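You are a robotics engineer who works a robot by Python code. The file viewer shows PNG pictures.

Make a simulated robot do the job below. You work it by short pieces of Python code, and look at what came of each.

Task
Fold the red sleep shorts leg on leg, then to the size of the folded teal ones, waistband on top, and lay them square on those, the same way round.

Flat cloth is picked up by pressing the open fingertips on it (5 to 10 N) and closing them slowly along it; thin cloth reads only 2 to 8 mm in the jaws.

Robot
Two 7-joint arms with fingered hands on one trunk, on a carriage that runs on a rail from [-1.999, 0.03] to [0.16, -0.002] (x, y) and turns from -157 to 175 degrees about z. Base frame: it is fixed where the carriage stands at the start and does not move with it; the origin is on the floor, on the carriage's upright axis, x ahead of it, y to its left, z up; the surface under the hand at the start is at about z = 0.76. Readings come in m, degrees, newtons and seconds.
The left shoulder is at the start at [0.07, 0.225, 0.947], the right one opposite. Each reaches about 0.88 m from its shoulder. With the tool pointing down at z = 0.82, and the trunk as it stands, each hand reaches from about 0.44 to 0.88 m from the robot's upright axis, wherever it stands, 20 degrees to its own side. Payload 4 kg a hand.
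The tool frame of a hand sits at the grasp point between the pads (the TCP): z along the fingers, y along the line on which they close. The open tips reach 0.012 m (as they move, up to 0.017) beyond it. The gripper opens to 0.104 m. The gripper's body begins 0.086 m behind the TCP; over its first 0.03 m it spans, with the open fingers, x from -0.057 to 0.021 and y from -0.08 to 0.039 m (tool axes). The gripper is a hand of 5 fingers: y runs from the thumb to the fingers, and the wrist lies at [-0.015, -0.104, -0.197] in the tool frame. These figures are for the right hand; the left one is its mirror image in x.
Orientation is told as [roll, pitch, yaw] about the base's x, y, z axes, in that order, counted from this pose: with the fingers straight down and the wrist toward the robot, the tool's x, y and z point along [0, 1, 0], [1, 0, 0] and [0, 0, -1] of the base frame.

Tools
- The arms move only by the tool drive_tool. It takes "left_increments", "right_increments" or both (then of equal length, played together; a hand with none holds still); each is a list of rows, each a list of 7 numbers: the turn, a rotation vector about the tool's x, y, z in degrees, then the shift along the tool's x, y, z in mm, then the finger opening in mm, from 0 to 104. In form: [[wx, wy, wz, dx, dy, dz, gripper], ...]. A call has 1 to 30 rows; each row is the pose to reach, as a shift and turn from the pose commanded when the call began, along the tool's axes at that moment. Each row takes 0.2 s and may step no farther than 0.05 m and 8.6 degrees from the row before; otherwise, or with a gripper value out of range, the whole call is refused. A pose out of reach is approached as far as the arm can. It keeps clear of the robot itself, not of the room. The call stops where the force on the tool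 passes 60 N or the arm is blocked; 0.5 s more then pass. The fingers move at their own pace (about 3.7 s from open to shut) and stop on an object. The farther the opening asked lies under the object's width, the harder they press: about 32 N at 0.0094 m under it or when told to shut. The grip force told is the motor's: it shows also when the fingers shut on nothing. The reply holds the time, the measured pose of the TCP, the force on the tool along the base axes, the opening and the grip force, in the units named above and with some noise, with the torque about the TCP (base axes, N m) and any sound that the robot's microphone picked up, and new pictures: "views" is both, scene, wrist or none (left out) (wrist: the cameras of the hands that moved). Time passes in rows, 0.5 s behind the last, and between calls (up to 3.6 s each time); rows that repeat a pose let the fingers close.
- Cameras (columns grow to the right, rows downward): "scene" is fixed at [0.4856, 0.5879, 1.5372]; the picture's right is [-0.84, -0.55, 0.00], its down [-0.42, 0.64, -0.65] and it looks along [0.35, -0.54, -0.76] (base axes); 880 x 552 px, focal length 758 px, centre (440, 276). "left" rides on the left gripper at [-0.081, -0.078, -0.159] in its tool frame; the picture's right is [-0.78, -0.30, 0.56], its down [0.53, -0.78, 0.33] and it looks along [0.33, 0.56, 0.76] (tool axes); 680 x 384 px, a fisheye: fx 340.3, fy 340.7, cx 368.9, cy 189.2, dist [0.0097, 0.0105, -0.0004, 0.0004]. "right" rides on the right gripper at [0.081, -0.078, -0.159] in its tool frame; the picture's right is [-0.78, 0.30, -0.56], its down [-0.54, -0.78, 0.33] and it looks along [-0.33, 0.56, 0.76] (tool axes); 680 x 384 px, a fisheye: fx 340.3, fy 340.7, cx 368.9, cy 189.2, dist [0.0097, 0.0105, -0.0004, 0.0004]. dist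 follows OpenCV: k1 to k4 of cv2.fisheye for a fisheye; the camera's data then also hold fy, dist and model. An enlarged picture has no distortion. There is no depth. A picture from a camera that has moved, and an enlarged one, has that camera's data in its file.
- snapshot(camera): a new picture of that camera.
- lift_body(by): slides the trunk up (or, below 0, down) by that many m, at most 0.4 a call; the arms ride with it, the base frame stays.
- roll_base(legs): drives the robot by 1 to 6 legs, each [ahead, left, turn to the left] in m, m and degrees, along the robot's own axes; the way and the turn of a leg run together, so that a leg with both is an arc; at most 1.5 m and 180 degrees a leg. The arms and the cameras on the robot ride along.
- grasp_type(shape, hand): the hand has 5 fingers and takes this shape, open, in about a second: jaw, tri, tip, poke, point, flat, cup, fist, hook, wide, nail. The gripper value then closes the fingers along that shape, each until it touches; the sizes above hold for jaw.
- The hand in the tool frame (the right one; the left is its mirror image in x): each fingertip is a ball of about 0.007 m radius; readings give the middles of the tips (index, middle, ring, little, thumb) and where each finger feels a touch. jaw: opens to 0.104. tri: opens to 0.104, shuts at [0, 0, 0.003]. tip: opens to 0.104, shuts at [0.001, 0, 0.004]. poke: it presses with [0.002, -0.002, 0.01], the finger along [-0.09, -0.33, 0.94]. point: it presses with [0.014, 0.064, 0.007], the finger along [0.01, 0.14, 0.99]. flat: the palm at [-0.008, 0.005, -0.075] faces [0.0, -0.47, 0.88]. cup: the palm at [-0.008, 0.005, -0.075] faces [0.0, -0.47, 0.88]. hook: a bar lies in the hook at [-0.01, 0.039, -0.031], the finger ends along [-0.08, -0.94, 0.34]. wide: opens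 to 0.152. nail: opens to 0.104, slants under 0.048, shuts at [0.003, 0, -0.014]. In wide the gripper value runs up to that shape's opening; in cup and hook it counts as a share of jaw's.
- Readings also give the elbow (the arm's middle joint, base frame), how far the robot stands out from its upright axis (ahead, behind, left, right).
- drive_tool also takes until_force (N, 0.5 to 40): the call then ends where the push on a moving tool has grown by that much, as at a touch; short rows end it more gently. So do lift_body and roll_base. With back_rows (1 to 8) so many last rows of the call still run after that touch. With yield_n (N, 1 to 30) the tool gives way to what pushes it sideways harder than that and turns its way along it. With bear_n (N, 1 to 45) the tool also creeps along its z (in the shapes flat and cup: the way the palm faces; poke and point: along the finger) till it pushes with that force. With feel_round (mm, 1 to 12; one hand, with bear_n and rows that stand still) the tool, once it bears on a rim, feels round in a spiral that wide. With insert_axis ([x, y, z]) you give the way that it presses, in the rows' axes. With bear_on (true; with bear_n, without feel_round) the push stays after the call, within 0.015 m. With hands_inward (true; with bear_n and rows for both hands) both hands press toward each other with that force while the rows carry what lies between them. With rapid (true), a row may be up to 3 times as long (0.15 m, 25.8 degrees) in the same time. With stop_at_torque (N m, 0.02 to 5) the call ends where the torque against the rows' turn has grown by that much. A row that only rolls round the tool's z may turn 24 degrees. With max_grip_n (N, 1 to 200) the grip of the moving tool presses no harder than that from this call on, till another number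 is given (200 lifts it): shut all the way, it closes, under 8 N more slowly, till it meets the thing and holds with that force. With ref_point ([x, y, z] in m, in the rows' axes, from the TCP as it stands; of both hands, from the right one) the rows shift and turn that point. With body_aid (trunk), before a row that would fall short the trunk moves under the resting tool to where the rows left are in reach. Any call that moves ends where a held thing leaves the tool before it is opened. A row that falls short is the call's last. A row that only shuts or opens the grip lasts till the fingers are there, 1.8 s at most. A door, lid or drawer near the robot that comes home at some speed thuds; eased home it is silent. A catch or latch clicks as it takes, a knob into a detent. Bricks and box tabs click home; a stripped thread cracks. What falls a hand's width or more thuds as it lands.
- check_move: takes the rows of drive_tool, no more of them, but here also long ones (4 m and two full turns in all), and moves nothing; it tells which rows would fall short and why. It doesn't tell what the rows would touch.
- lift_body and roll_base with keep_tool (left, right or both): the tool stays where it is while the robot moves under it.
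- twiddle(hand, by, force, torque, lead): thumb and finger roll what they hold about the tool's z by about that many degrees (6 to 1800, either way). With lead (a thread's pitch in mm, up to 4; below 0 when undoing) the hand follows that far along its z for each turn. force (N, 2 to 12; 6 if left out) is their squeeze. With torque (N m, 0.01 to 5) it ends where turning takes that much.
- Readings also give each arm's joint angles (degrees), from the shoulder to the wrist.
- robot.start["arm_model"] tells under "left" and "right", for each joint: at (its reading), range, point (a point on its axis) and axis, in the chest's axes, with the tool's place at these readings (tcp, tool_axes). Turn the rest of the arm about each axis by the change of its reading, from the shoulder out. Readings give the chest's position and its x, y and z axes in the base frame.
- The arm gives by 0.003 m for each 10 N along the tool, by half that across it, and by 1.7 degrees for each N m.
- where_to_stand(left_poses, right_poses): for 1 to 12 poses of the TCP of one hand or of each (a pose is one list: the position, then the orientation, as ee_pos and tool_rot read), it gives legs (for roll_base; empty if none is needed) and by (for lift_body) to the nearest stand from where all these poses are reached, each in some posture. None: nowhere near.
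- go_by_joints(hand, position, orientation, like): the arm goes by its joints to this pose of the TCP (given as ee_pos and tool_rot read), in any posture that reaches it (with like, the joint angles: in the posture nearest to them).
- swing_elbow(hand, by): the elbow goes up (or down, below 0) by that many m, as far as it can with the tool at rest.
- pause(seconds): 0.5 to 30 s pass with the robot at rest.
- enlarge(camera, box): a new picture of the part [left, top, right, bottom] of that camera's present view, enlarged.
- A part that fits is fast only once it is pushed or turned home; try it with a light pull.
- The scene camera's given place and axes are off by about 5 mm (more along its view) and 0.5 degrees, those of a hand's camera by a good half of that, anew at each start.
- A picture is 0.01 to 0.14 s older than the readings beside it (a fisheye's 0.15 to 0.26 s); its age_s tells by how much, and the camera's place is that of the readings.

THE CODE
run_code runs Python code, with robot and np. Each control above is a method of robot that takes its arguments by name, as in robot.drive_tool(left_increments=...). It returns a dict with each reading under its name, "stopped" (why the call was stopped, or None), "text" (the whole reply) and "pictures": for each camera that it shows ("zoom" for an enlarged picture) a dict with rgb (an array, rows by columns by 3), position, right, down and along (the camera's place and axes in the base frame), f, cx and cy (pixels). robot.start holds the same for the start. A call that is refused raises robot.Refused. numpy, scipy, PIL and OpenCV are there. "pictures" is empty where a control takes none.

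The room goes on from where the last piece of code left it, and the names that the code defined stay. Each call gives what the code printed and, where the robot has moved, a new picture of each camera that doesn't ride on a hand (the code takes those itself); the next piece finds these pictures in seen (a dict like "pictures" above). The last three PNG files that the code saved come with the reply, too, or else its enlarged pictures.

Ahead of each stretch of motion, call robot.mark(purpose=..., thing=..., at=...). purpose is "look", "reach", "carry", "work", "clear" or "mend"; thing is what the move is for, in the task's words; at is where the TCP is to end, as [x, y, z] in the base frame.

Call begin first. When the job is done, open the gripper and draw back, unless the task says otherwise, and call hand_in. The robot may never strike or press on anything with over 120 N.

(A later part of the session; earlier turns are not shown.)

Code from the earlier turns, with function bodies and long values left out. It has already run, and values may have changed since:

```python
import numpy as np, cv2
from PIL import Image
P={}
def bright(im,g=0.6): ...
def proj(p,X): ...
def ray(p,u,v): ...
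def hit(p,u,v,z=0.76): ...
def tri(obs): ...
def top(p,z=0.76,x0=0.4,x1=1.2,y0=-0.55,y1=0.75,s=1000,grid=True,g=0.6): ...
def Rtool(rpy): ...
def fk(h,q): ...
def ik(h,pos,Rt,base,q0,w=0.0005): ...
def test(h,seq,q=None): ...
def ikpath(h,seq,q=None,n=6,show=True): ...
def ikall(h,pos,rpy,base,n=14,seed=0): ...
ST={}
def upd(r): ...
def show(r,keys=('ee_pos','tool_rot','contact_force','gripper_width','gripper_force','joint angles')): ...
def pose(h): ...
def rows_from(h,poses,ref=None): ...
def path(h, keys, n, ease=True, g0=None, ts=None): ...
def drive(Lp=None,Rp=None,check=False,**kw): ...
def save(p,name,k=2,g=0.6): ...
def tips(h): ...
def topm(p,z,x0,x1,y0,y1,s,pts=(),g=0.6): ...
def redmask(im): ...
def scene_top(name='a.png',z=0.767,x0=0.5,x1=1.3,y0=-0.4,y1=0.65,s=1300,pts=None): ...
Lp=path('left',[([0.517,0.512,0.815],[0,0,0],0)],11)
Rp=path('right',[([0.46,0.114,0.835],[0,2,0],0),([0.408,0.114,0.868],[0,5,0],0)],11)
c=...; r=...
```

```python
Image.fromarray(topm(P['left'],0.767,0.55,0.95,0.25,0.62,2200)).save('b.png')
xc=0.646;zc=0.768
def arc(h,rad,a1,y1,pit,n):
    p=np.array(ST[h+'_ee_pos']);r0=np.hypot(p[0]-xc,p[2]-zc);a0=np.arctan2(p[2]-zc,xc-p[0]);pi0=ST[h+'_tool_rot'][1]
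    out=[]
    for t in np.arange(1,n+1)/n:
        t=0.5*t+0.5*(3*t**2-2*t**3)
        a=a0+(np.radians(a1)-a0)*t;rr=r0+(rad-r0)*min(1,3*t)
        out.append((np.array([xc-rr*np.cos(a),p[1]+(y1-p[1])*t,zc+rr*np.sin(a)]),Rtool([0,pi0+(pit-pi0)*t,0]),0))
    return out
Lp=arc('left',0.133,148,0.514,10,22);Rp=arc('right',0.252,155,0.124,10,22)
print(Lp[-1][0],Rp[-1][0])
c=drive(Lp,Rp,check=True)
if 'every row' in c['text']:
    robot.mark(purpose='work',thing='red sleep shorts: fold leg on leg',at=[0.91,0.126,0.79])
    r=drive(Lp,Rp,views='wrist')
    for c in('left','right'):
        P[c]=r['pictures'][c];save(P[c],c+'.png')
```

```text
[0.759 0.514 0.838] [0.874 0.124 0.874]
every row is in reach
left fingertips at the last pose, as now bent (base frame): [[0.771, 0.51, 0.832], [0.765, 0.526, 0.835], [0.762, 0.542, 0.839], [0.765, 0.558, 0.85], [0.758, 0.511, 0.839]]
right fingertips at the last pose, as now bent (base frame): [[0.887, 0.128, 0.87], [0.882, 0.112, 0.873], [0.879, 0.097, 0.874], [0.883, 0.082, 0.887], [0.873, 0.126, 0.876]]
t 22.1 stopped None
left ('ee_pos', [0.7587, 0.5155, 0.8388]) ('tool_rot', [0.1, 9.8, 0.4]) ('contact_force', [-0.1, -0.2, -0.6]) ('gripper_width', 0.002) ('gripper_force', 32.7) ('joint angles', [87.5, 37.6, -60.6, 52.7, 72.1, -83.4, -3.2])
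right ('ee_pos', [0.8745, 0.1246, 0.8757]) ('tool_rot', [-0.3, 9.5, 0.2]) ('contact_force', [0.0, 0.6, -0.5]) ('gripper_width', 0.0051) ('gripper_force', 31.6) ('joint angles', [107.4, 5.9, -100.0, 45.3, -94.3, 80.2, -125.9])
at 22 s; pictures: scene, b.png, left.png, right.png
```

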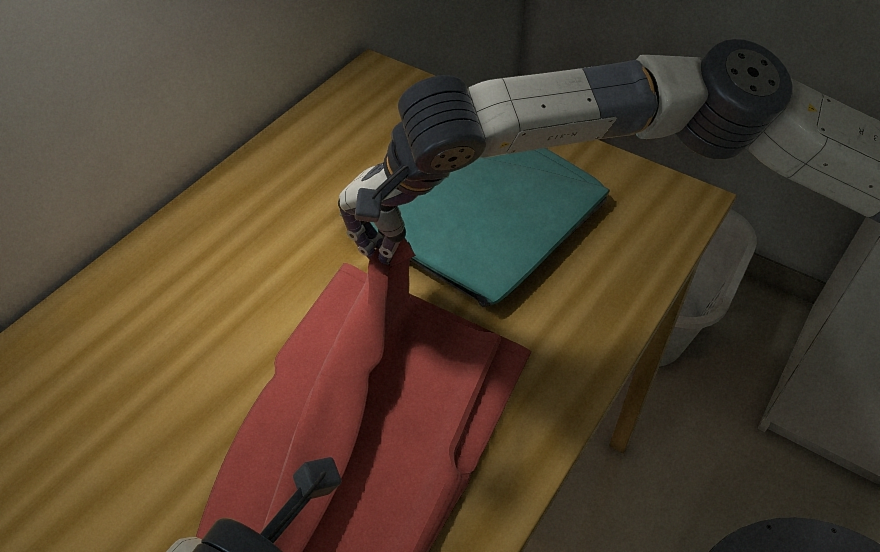

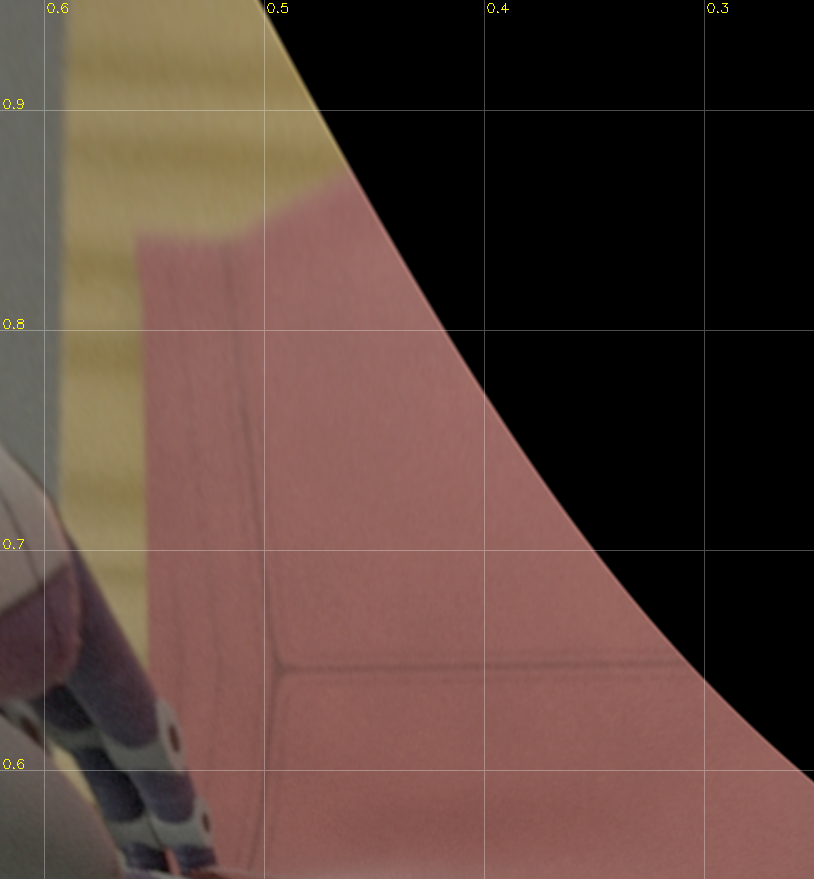

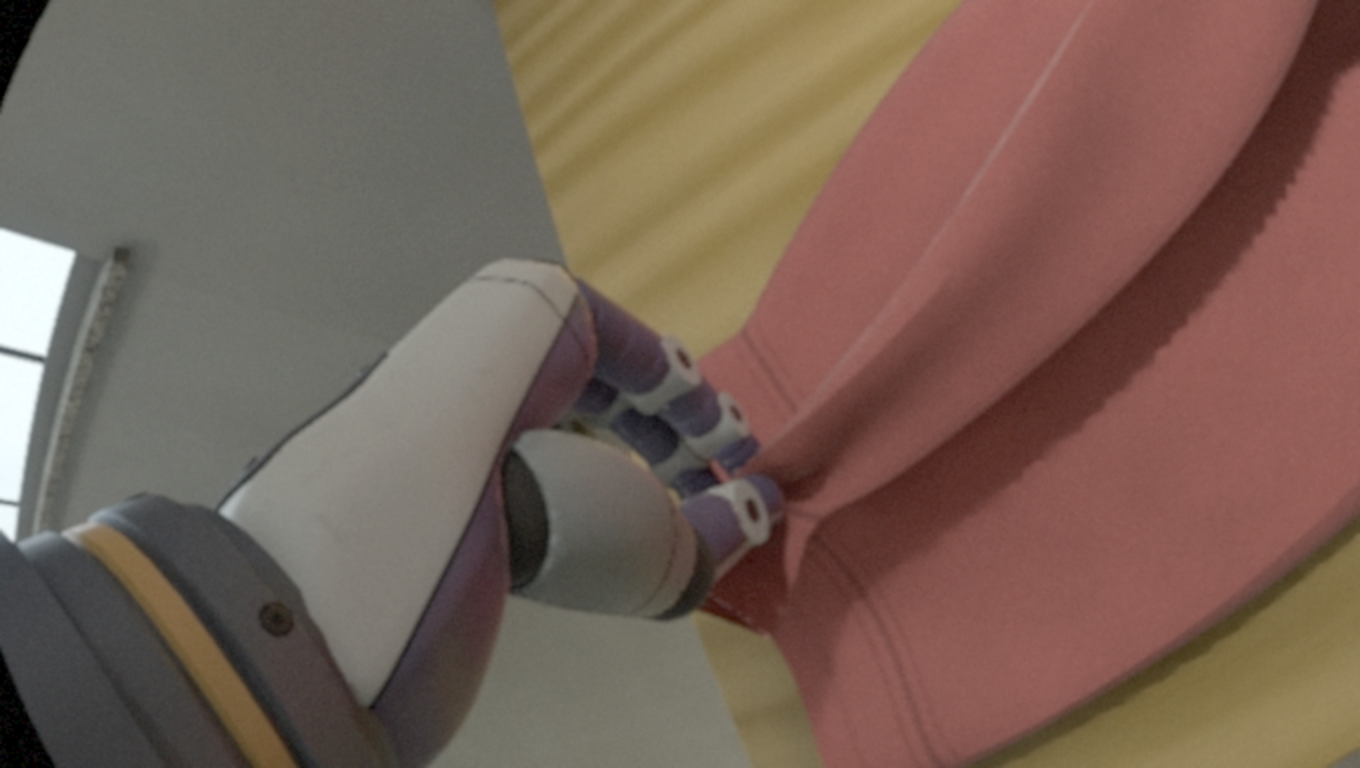

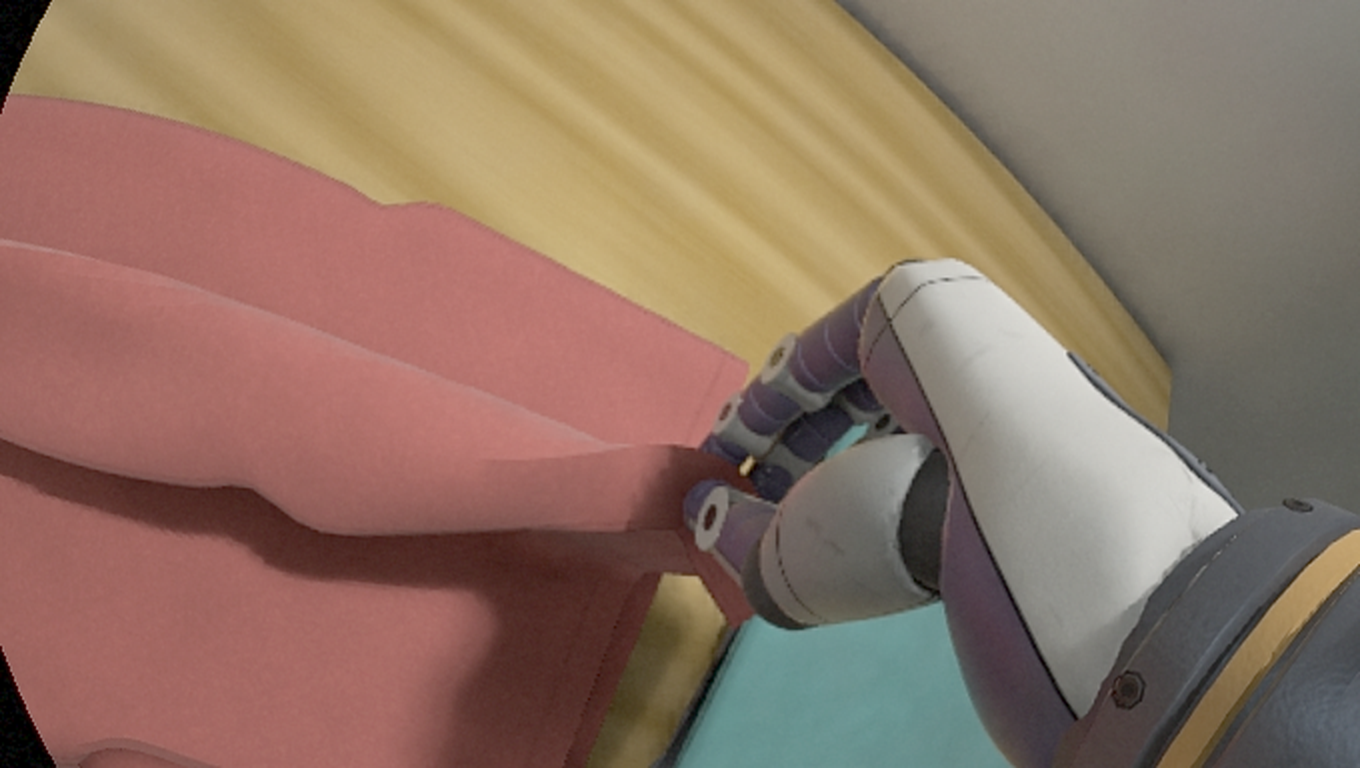

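```python
Z=robot.enlarge(camera='scene',box=[260,230,620,552])['pictures']['zoom']
save(Z,'b.png',k=1.8,g=0.55)
scene_top(x0=0.5,x1=1.05,y0=-0.05,y1=0.6,s=2200);
a=topm(P['left'],0.77,0.55,1.0,0.0,0.62,1500)
b=topm(P['right'],0.77,0.55,1.0,0.0,0.62,1500)
Image.fromarray(np.vstack([a,b])).save('c.png')
```

```text
at 22 s; pictures: b.png, a.png, c.png
```

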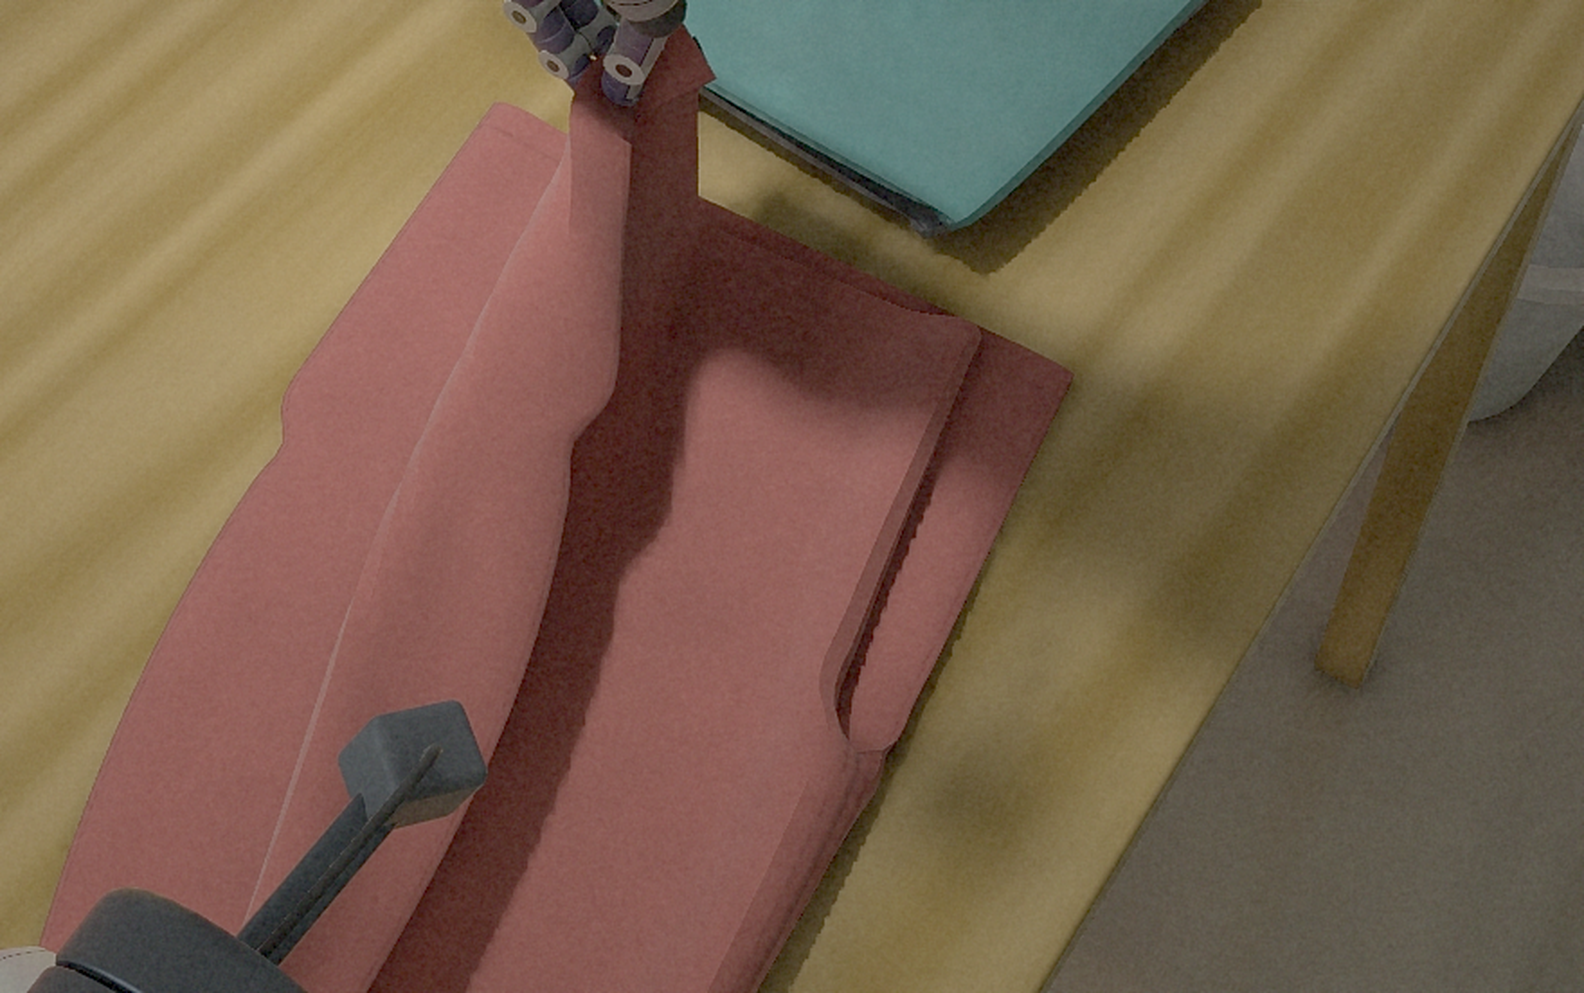

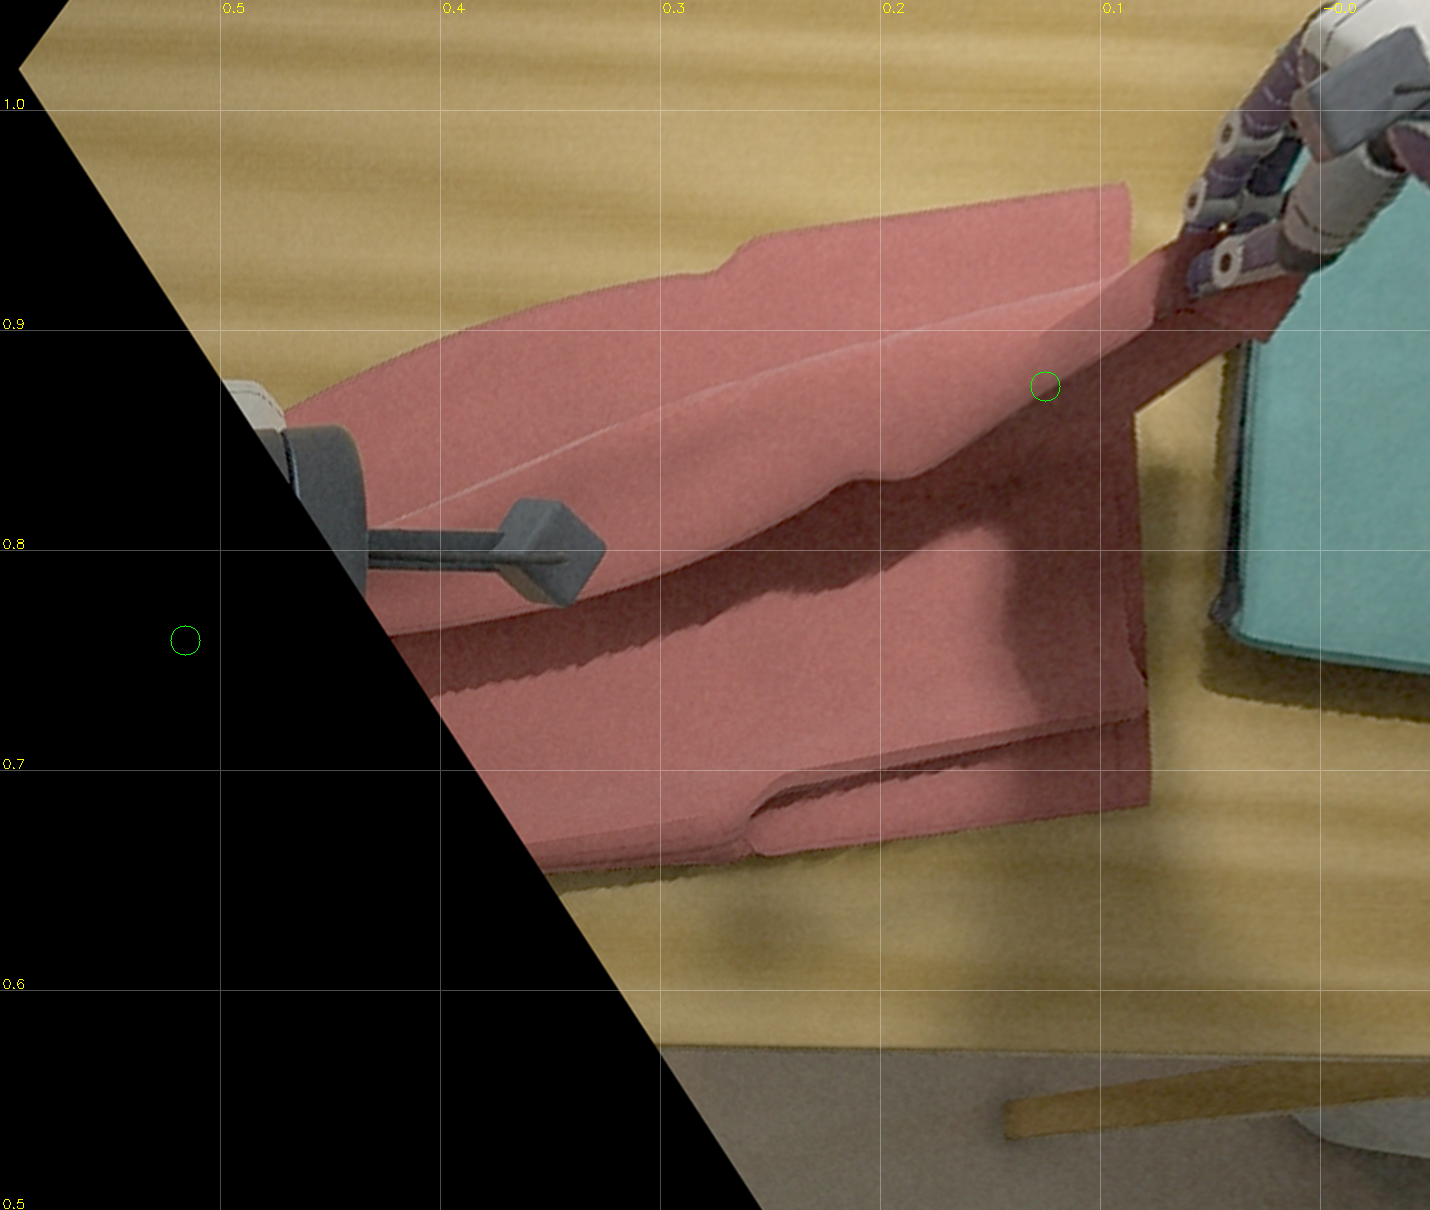

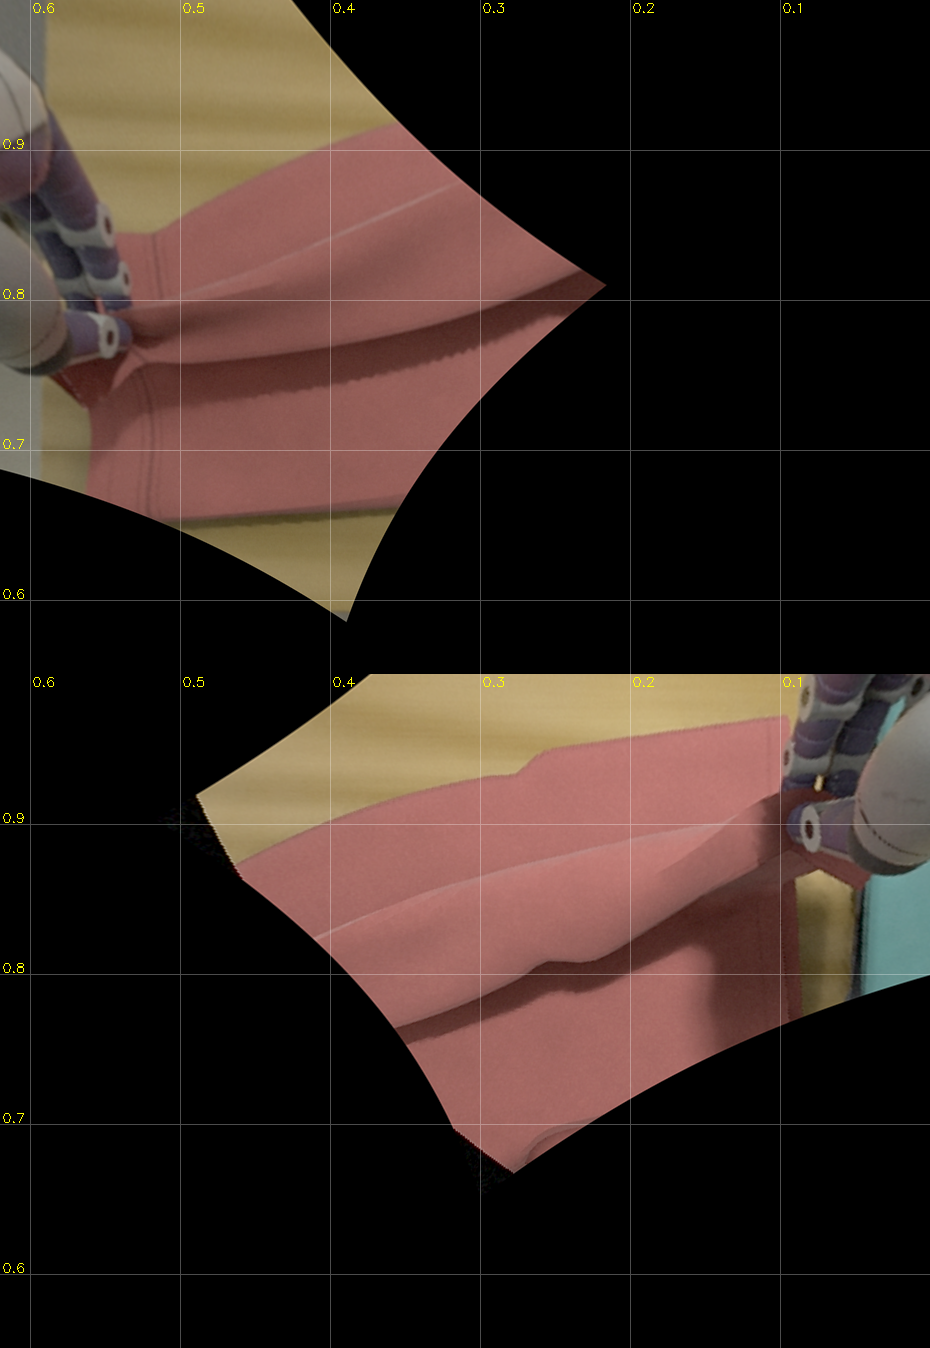

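```python
Lp=path('left',[([0.725,0.514,0.872],[0,8,0],0),([0.672,0.514,0.895],[0,5,0],0)],12)
Rp=path('right',[([0.79,0.122,0.962],[0,8,0],0),([0.675,0.120,1.012],[0,5,0],0)],12)
c=drive(Lp,Rp,check=True)
if 'every row' in c['text']:
    robot.mark(purpose='mend',thing='red sleep shorts: peel the upper leg back so the fold sits on the centre seam',at=[0.675,0.12,1.012])
    r=drive(Lp,Rp,views='wrist')
    for c in('left','right'):
        P[c]=r['pictures'][c];save(P[c],c+'.png')
    scene_top(x0=0.5,x1=1.05,y0=-0.05,y1=0.6,s=2200);
```

```text
every row is in reach
left fingertips at the last pose, as now bent (base frame): [[0.685, 0.51, 0.889], [0.679, 0.525, 0.892], [0.675, 0.541, 0.895], [0.677, 0.557, 0.907], [0.671, 0.51, 0.895]]
right fingertips at the last pose, as now bent (base frame): [[0.689, 0.124, 1.008], [0.683, 0.108, 1.011], [0.68, 0.093, 1.012], [0.684, 0.078, 1.025], [0.675, 0.122, 1.014]]
t 25.3 stopped None
left ('ee_pos', [0.6723, 0.5143, 0.8954]) ('tool_rot', [0.0, 5.0, -0.1]) ('contact_force', [-0.1, -0.2, -0.3]) ('gripper_width', 0.002) ('gripper_force', 31.4) ('joint angles', [86.4, 54.3, -56.4, 79.0, 77.6, -87.8, 6.0])
right ('ee_pos', [0.6763, 0.1201, 1.0137]) ('tool_rot', [0.0, 5.5, -0.5]) ('contact_force', [0.4, 0.3, -0.8]) ('gripper_width', 0.0051) ('gripper_force', 31.9) ('joint angles', [127.0, 15.7, -91.7, 85.0, -86.6, 97.9, -97.9])
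at 26 s; pictures: scene, left.png, right.png, a.png
```

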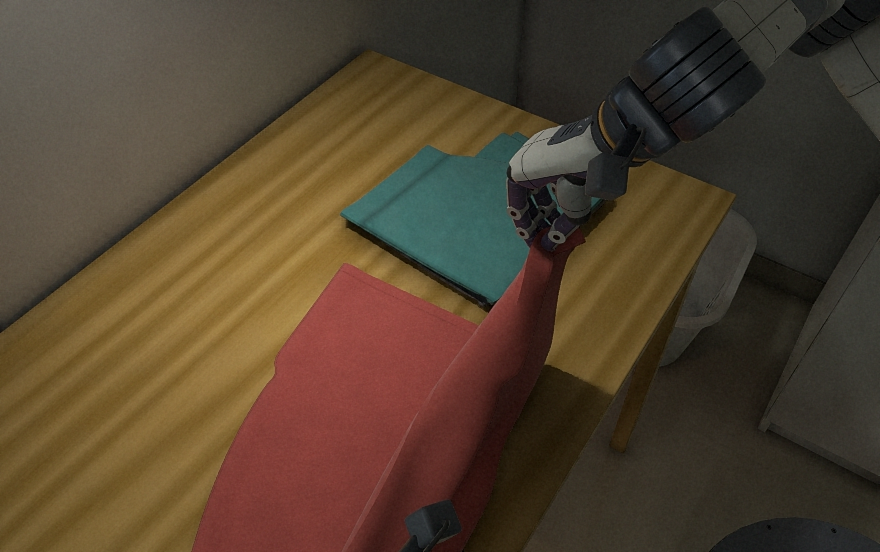

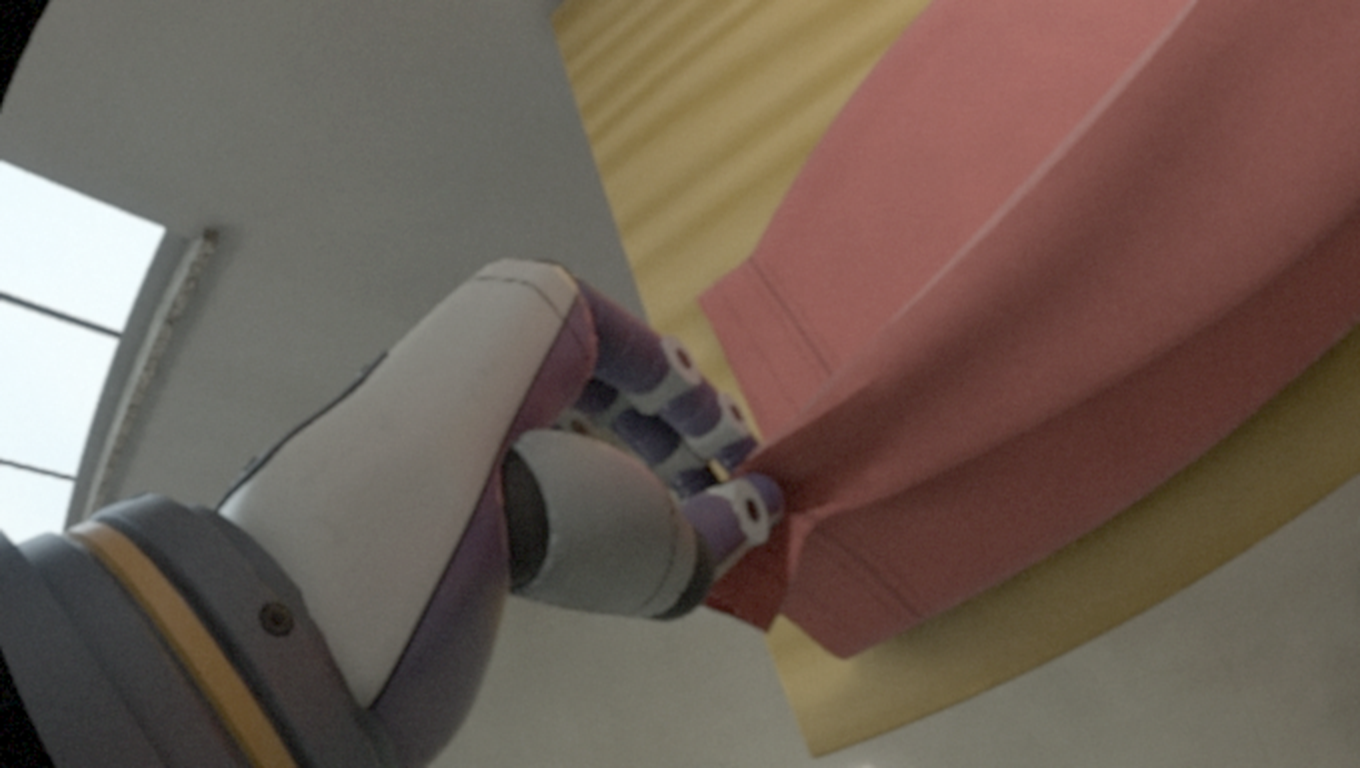

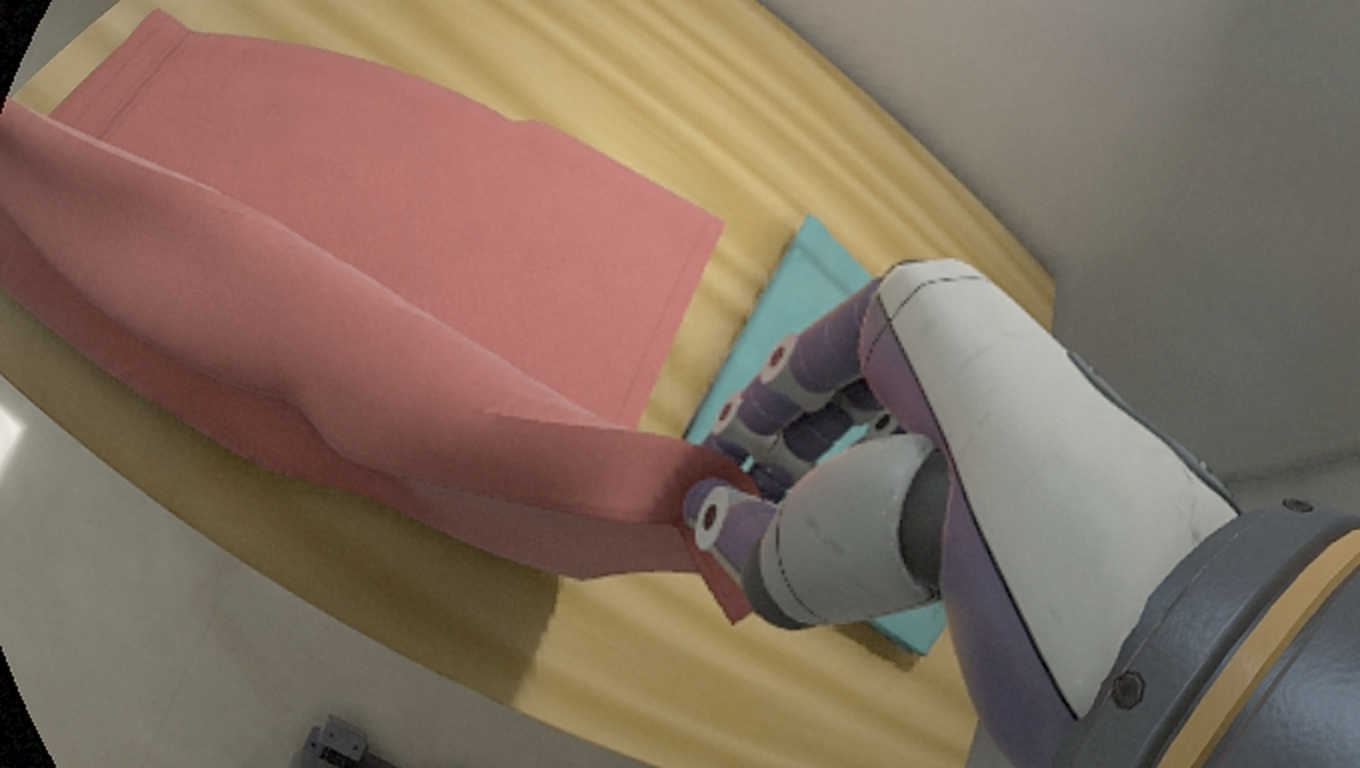

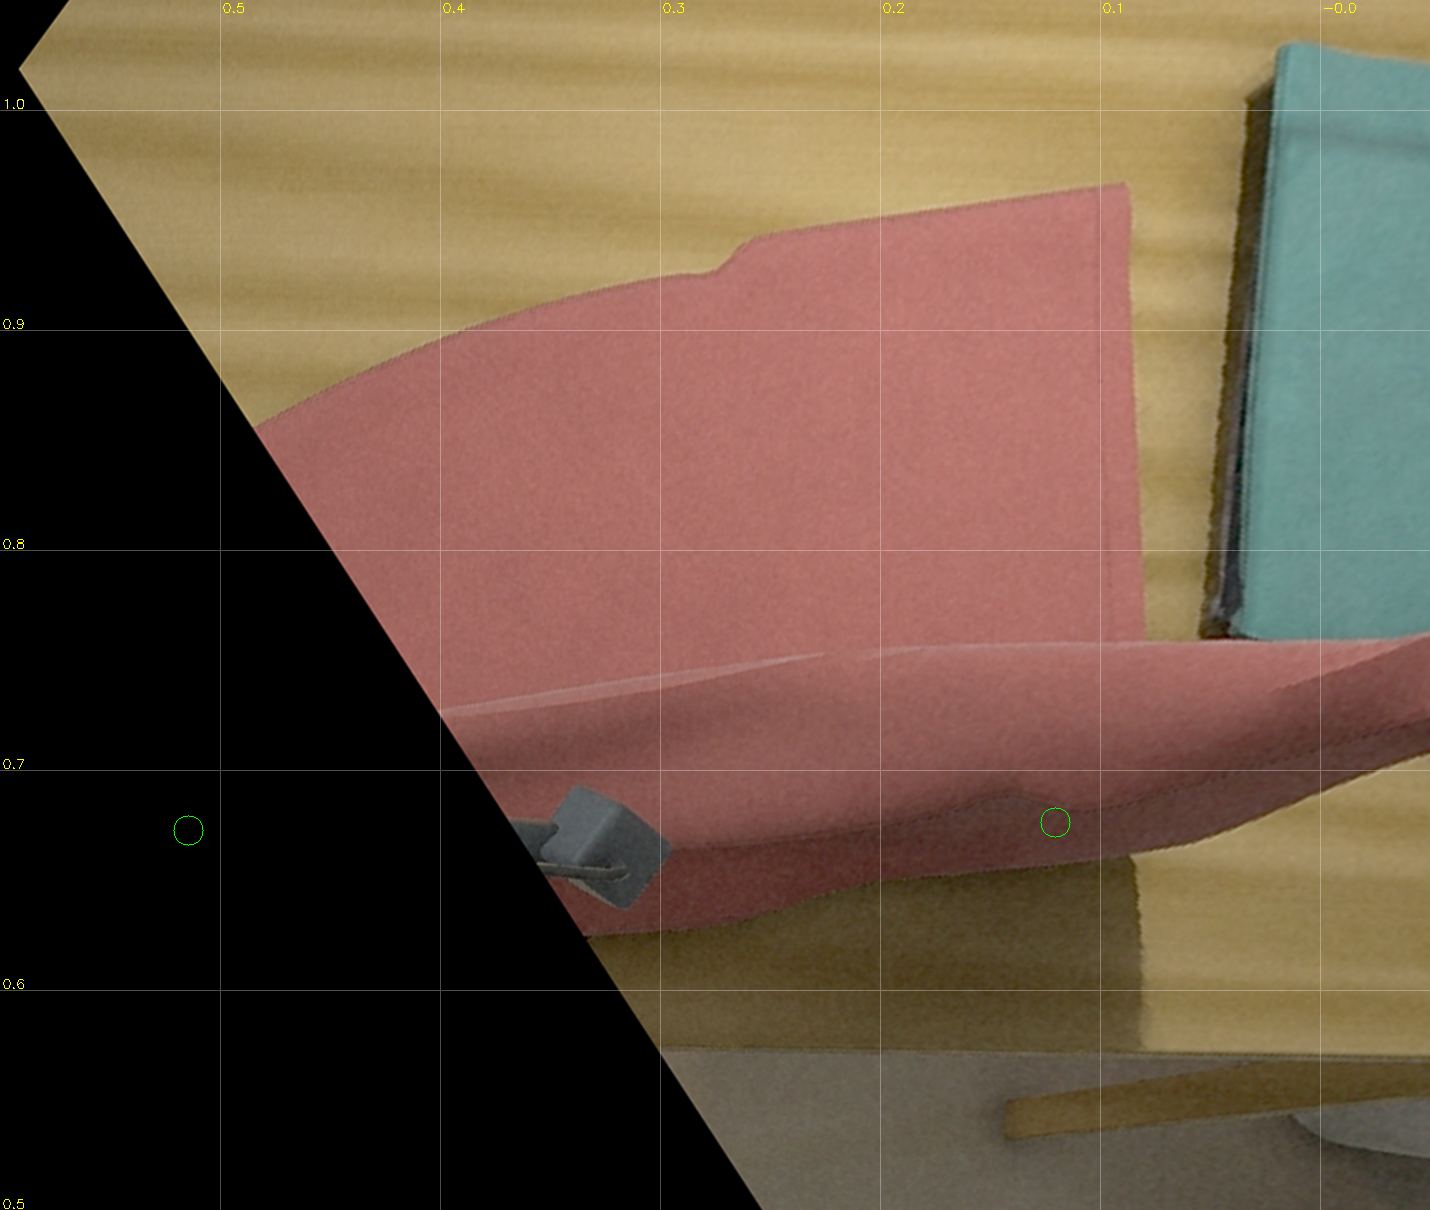

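```python
Lp=path('left',[([0.762,0.515,0.808],[0,10,0],0)],16)
Rp=path('right',[([0.872,0.124,0.825],[0,10,0],0)],16)
robot.mark(purpose='work',thing='red sleep shorts: fold leg on leg',at=[0.91,0.126,0.79])
r=drive(Lp,Rp,views='wrist')
for c in('left','right'):
    P[c]=r['pictures'][c];save(P[c],c+'.png')
scene_top(x0=0.5,x1=1.05,y0=-0.05,y1=0.6,s=2200);
```

```text
t 30.2 stopped None
left ('ee_pos', [0.7619, 0.5147, 0.8073]) ('tool_rot', [0.1, 10.0, 0.1]) ('contact_force', [0.0, -0.5, -0.3]) ('gripper_width', 0.002) ('gripper_force', 32.5) ('joint angles', [84.1, 37.8, -60.4, 53.5, 71.5, -80.6, -3.3])
right ('ee_pos', [0.8717, 0.1246, 0.8253]) ('tool_rot', [-0.1, 9.7, 0.4]) ('contact_force', [-0.1, 0.5, 0.0]) ('gripper_width', 0.0051) ('gripper_force', 32.0) ('joint angles', [103.2, 8.3, -100.4, 51.1, -97.7, 76.9, -121.5])
at 31 s; pictures: scene, left.png, right.png, a.png
```

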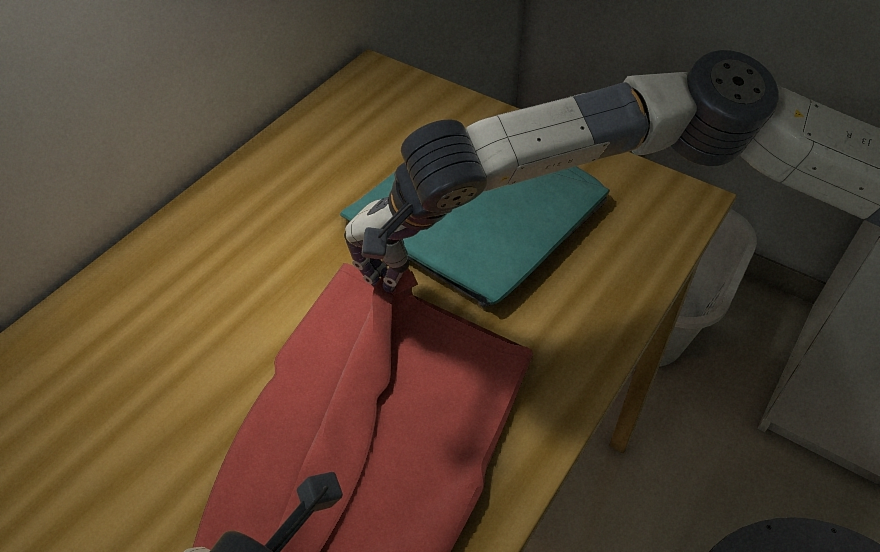

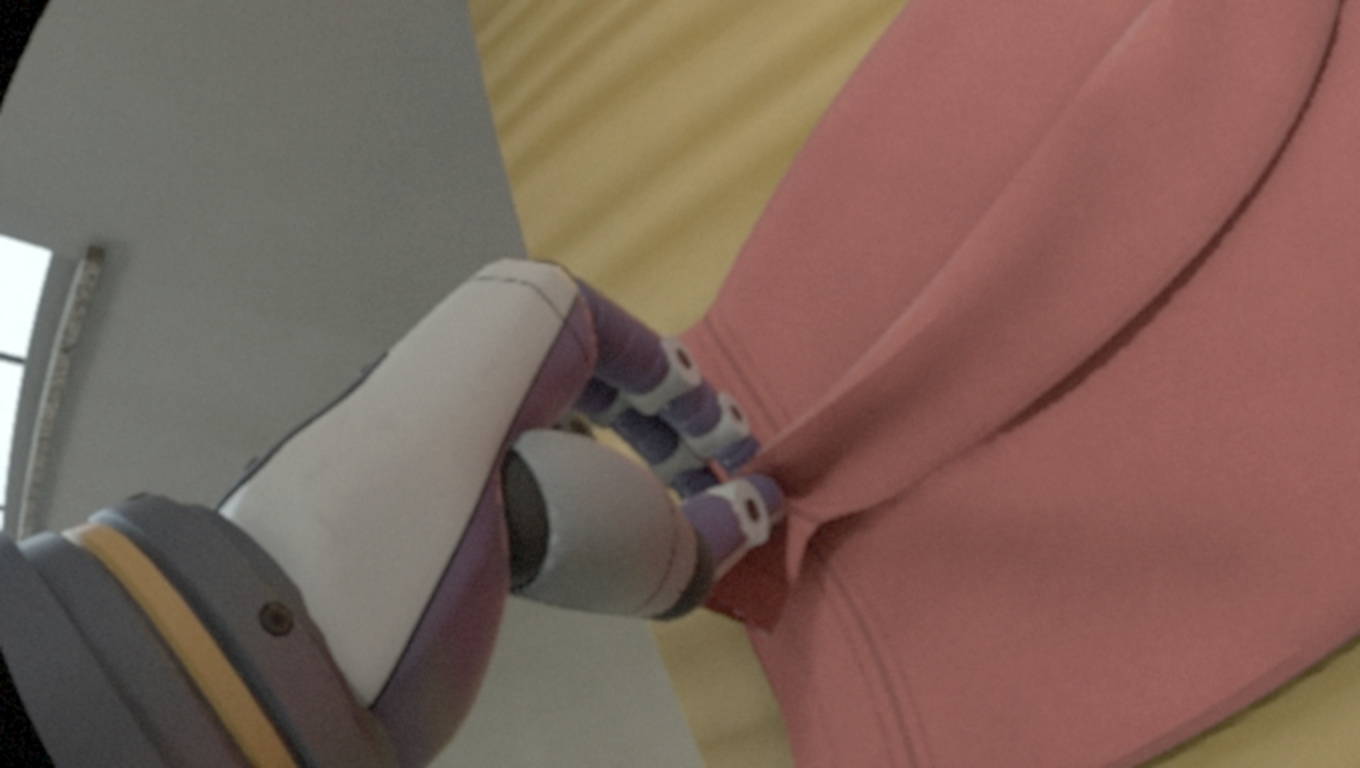

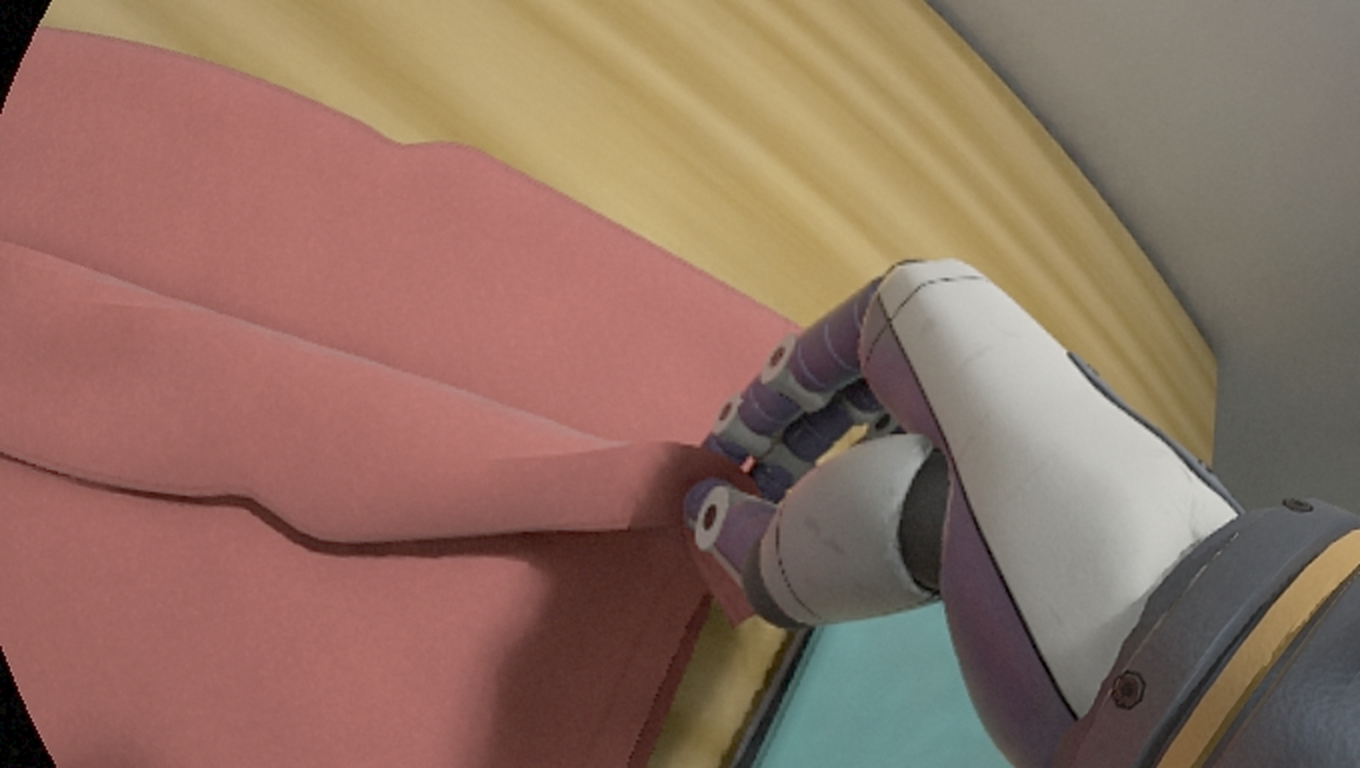

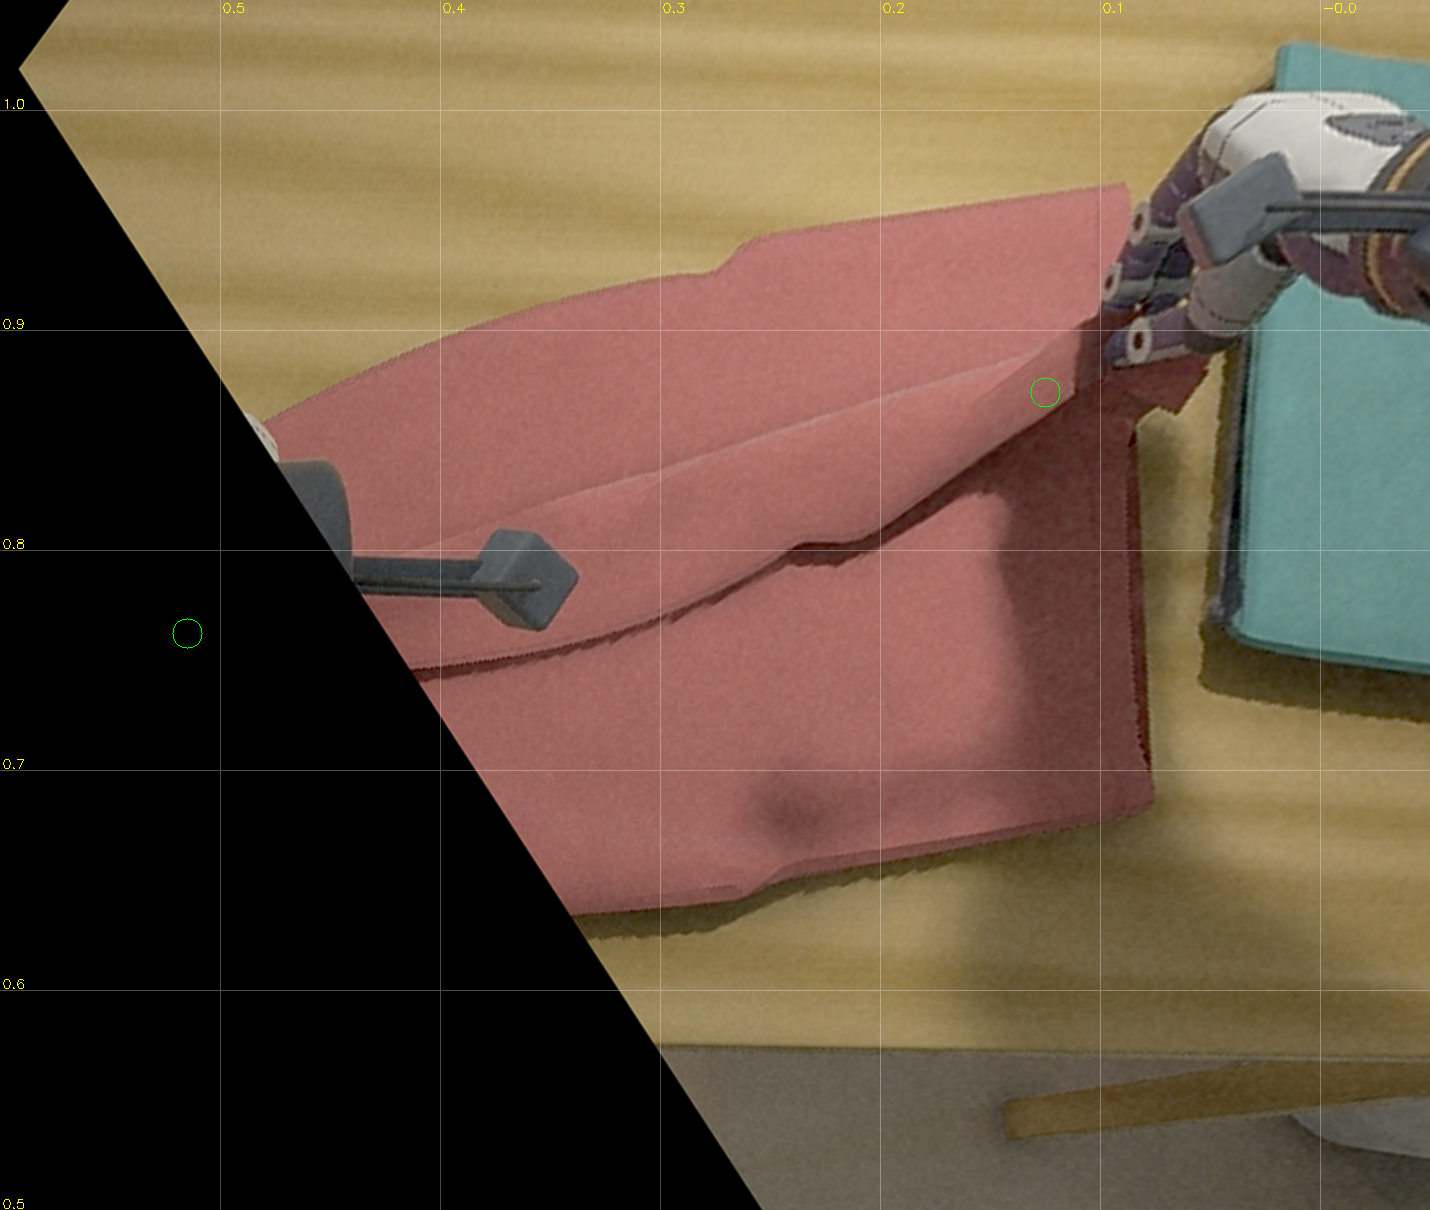

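```python
Lp=path('left',[([0.788,0.516,0.797],[0,10,0],0)],5)
Rp=path('right',[([0.916,0.122,0.800],[0,10,0],0)],5)
c=drive(Lp,Rp,check=True)
if 'every row' in c['text']:
    r=drive(Lp,Rp,views='wrist')
    for c in('left','right'):
        P[c]=r['pictures'][c];save(P[c],c+'.png')
    scene_top(x0=0.5,x1=1.05,y0=-0.05,y1=0.6,s=2200);
```

```text
every row is in reach
left fingertips at the last pose, as now bent (base frame): [[0.8, 0.512, 0.79], [0.794, 0.527, 0.793], [0.791, 0.543, 0.797], [0.794, 0.559, 0.809], [0.787, 0.512, 0.798]]
right fingertips at the last pose, as now bent (base frame): [[0.929, 0.126, 0.792], [0.923, 0.11, 0.796], [0.92, 0.095, 0.798], [0.925, 0.08, 0.81], [0.915, 0.124, 0.8]]
t 32.0 stopped None
left ('ee_pos', [0.7878, 0.5162, 0.7974]) ('tool_rot', [0.3, 10.1, 0.1]) ('contact_force', [-0.2, -0.6, 0.0]) ('gripper_width', 0.002) ('gripper_force', 31.8) ('joint angles', [85.6, 31.8, -60.7, 42.4, 70.4, -78.2, -8.1])
right ('ee_pos', [0.9153, 0.1235, 0.7999]) ('tool_rot', [0.4, 10.1, 0.0]) ('contact_force', [-0.1, 0.5, -0.1]) ('gripper_width', 0.0051) ('gripper_force', 32.0) ('joint angles', [98.3, 0.7, -99.6, 30.5, -96.6, 73.1, -133.2])
at 32 s; pictures: scene, left.png, right.png, a.png
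```

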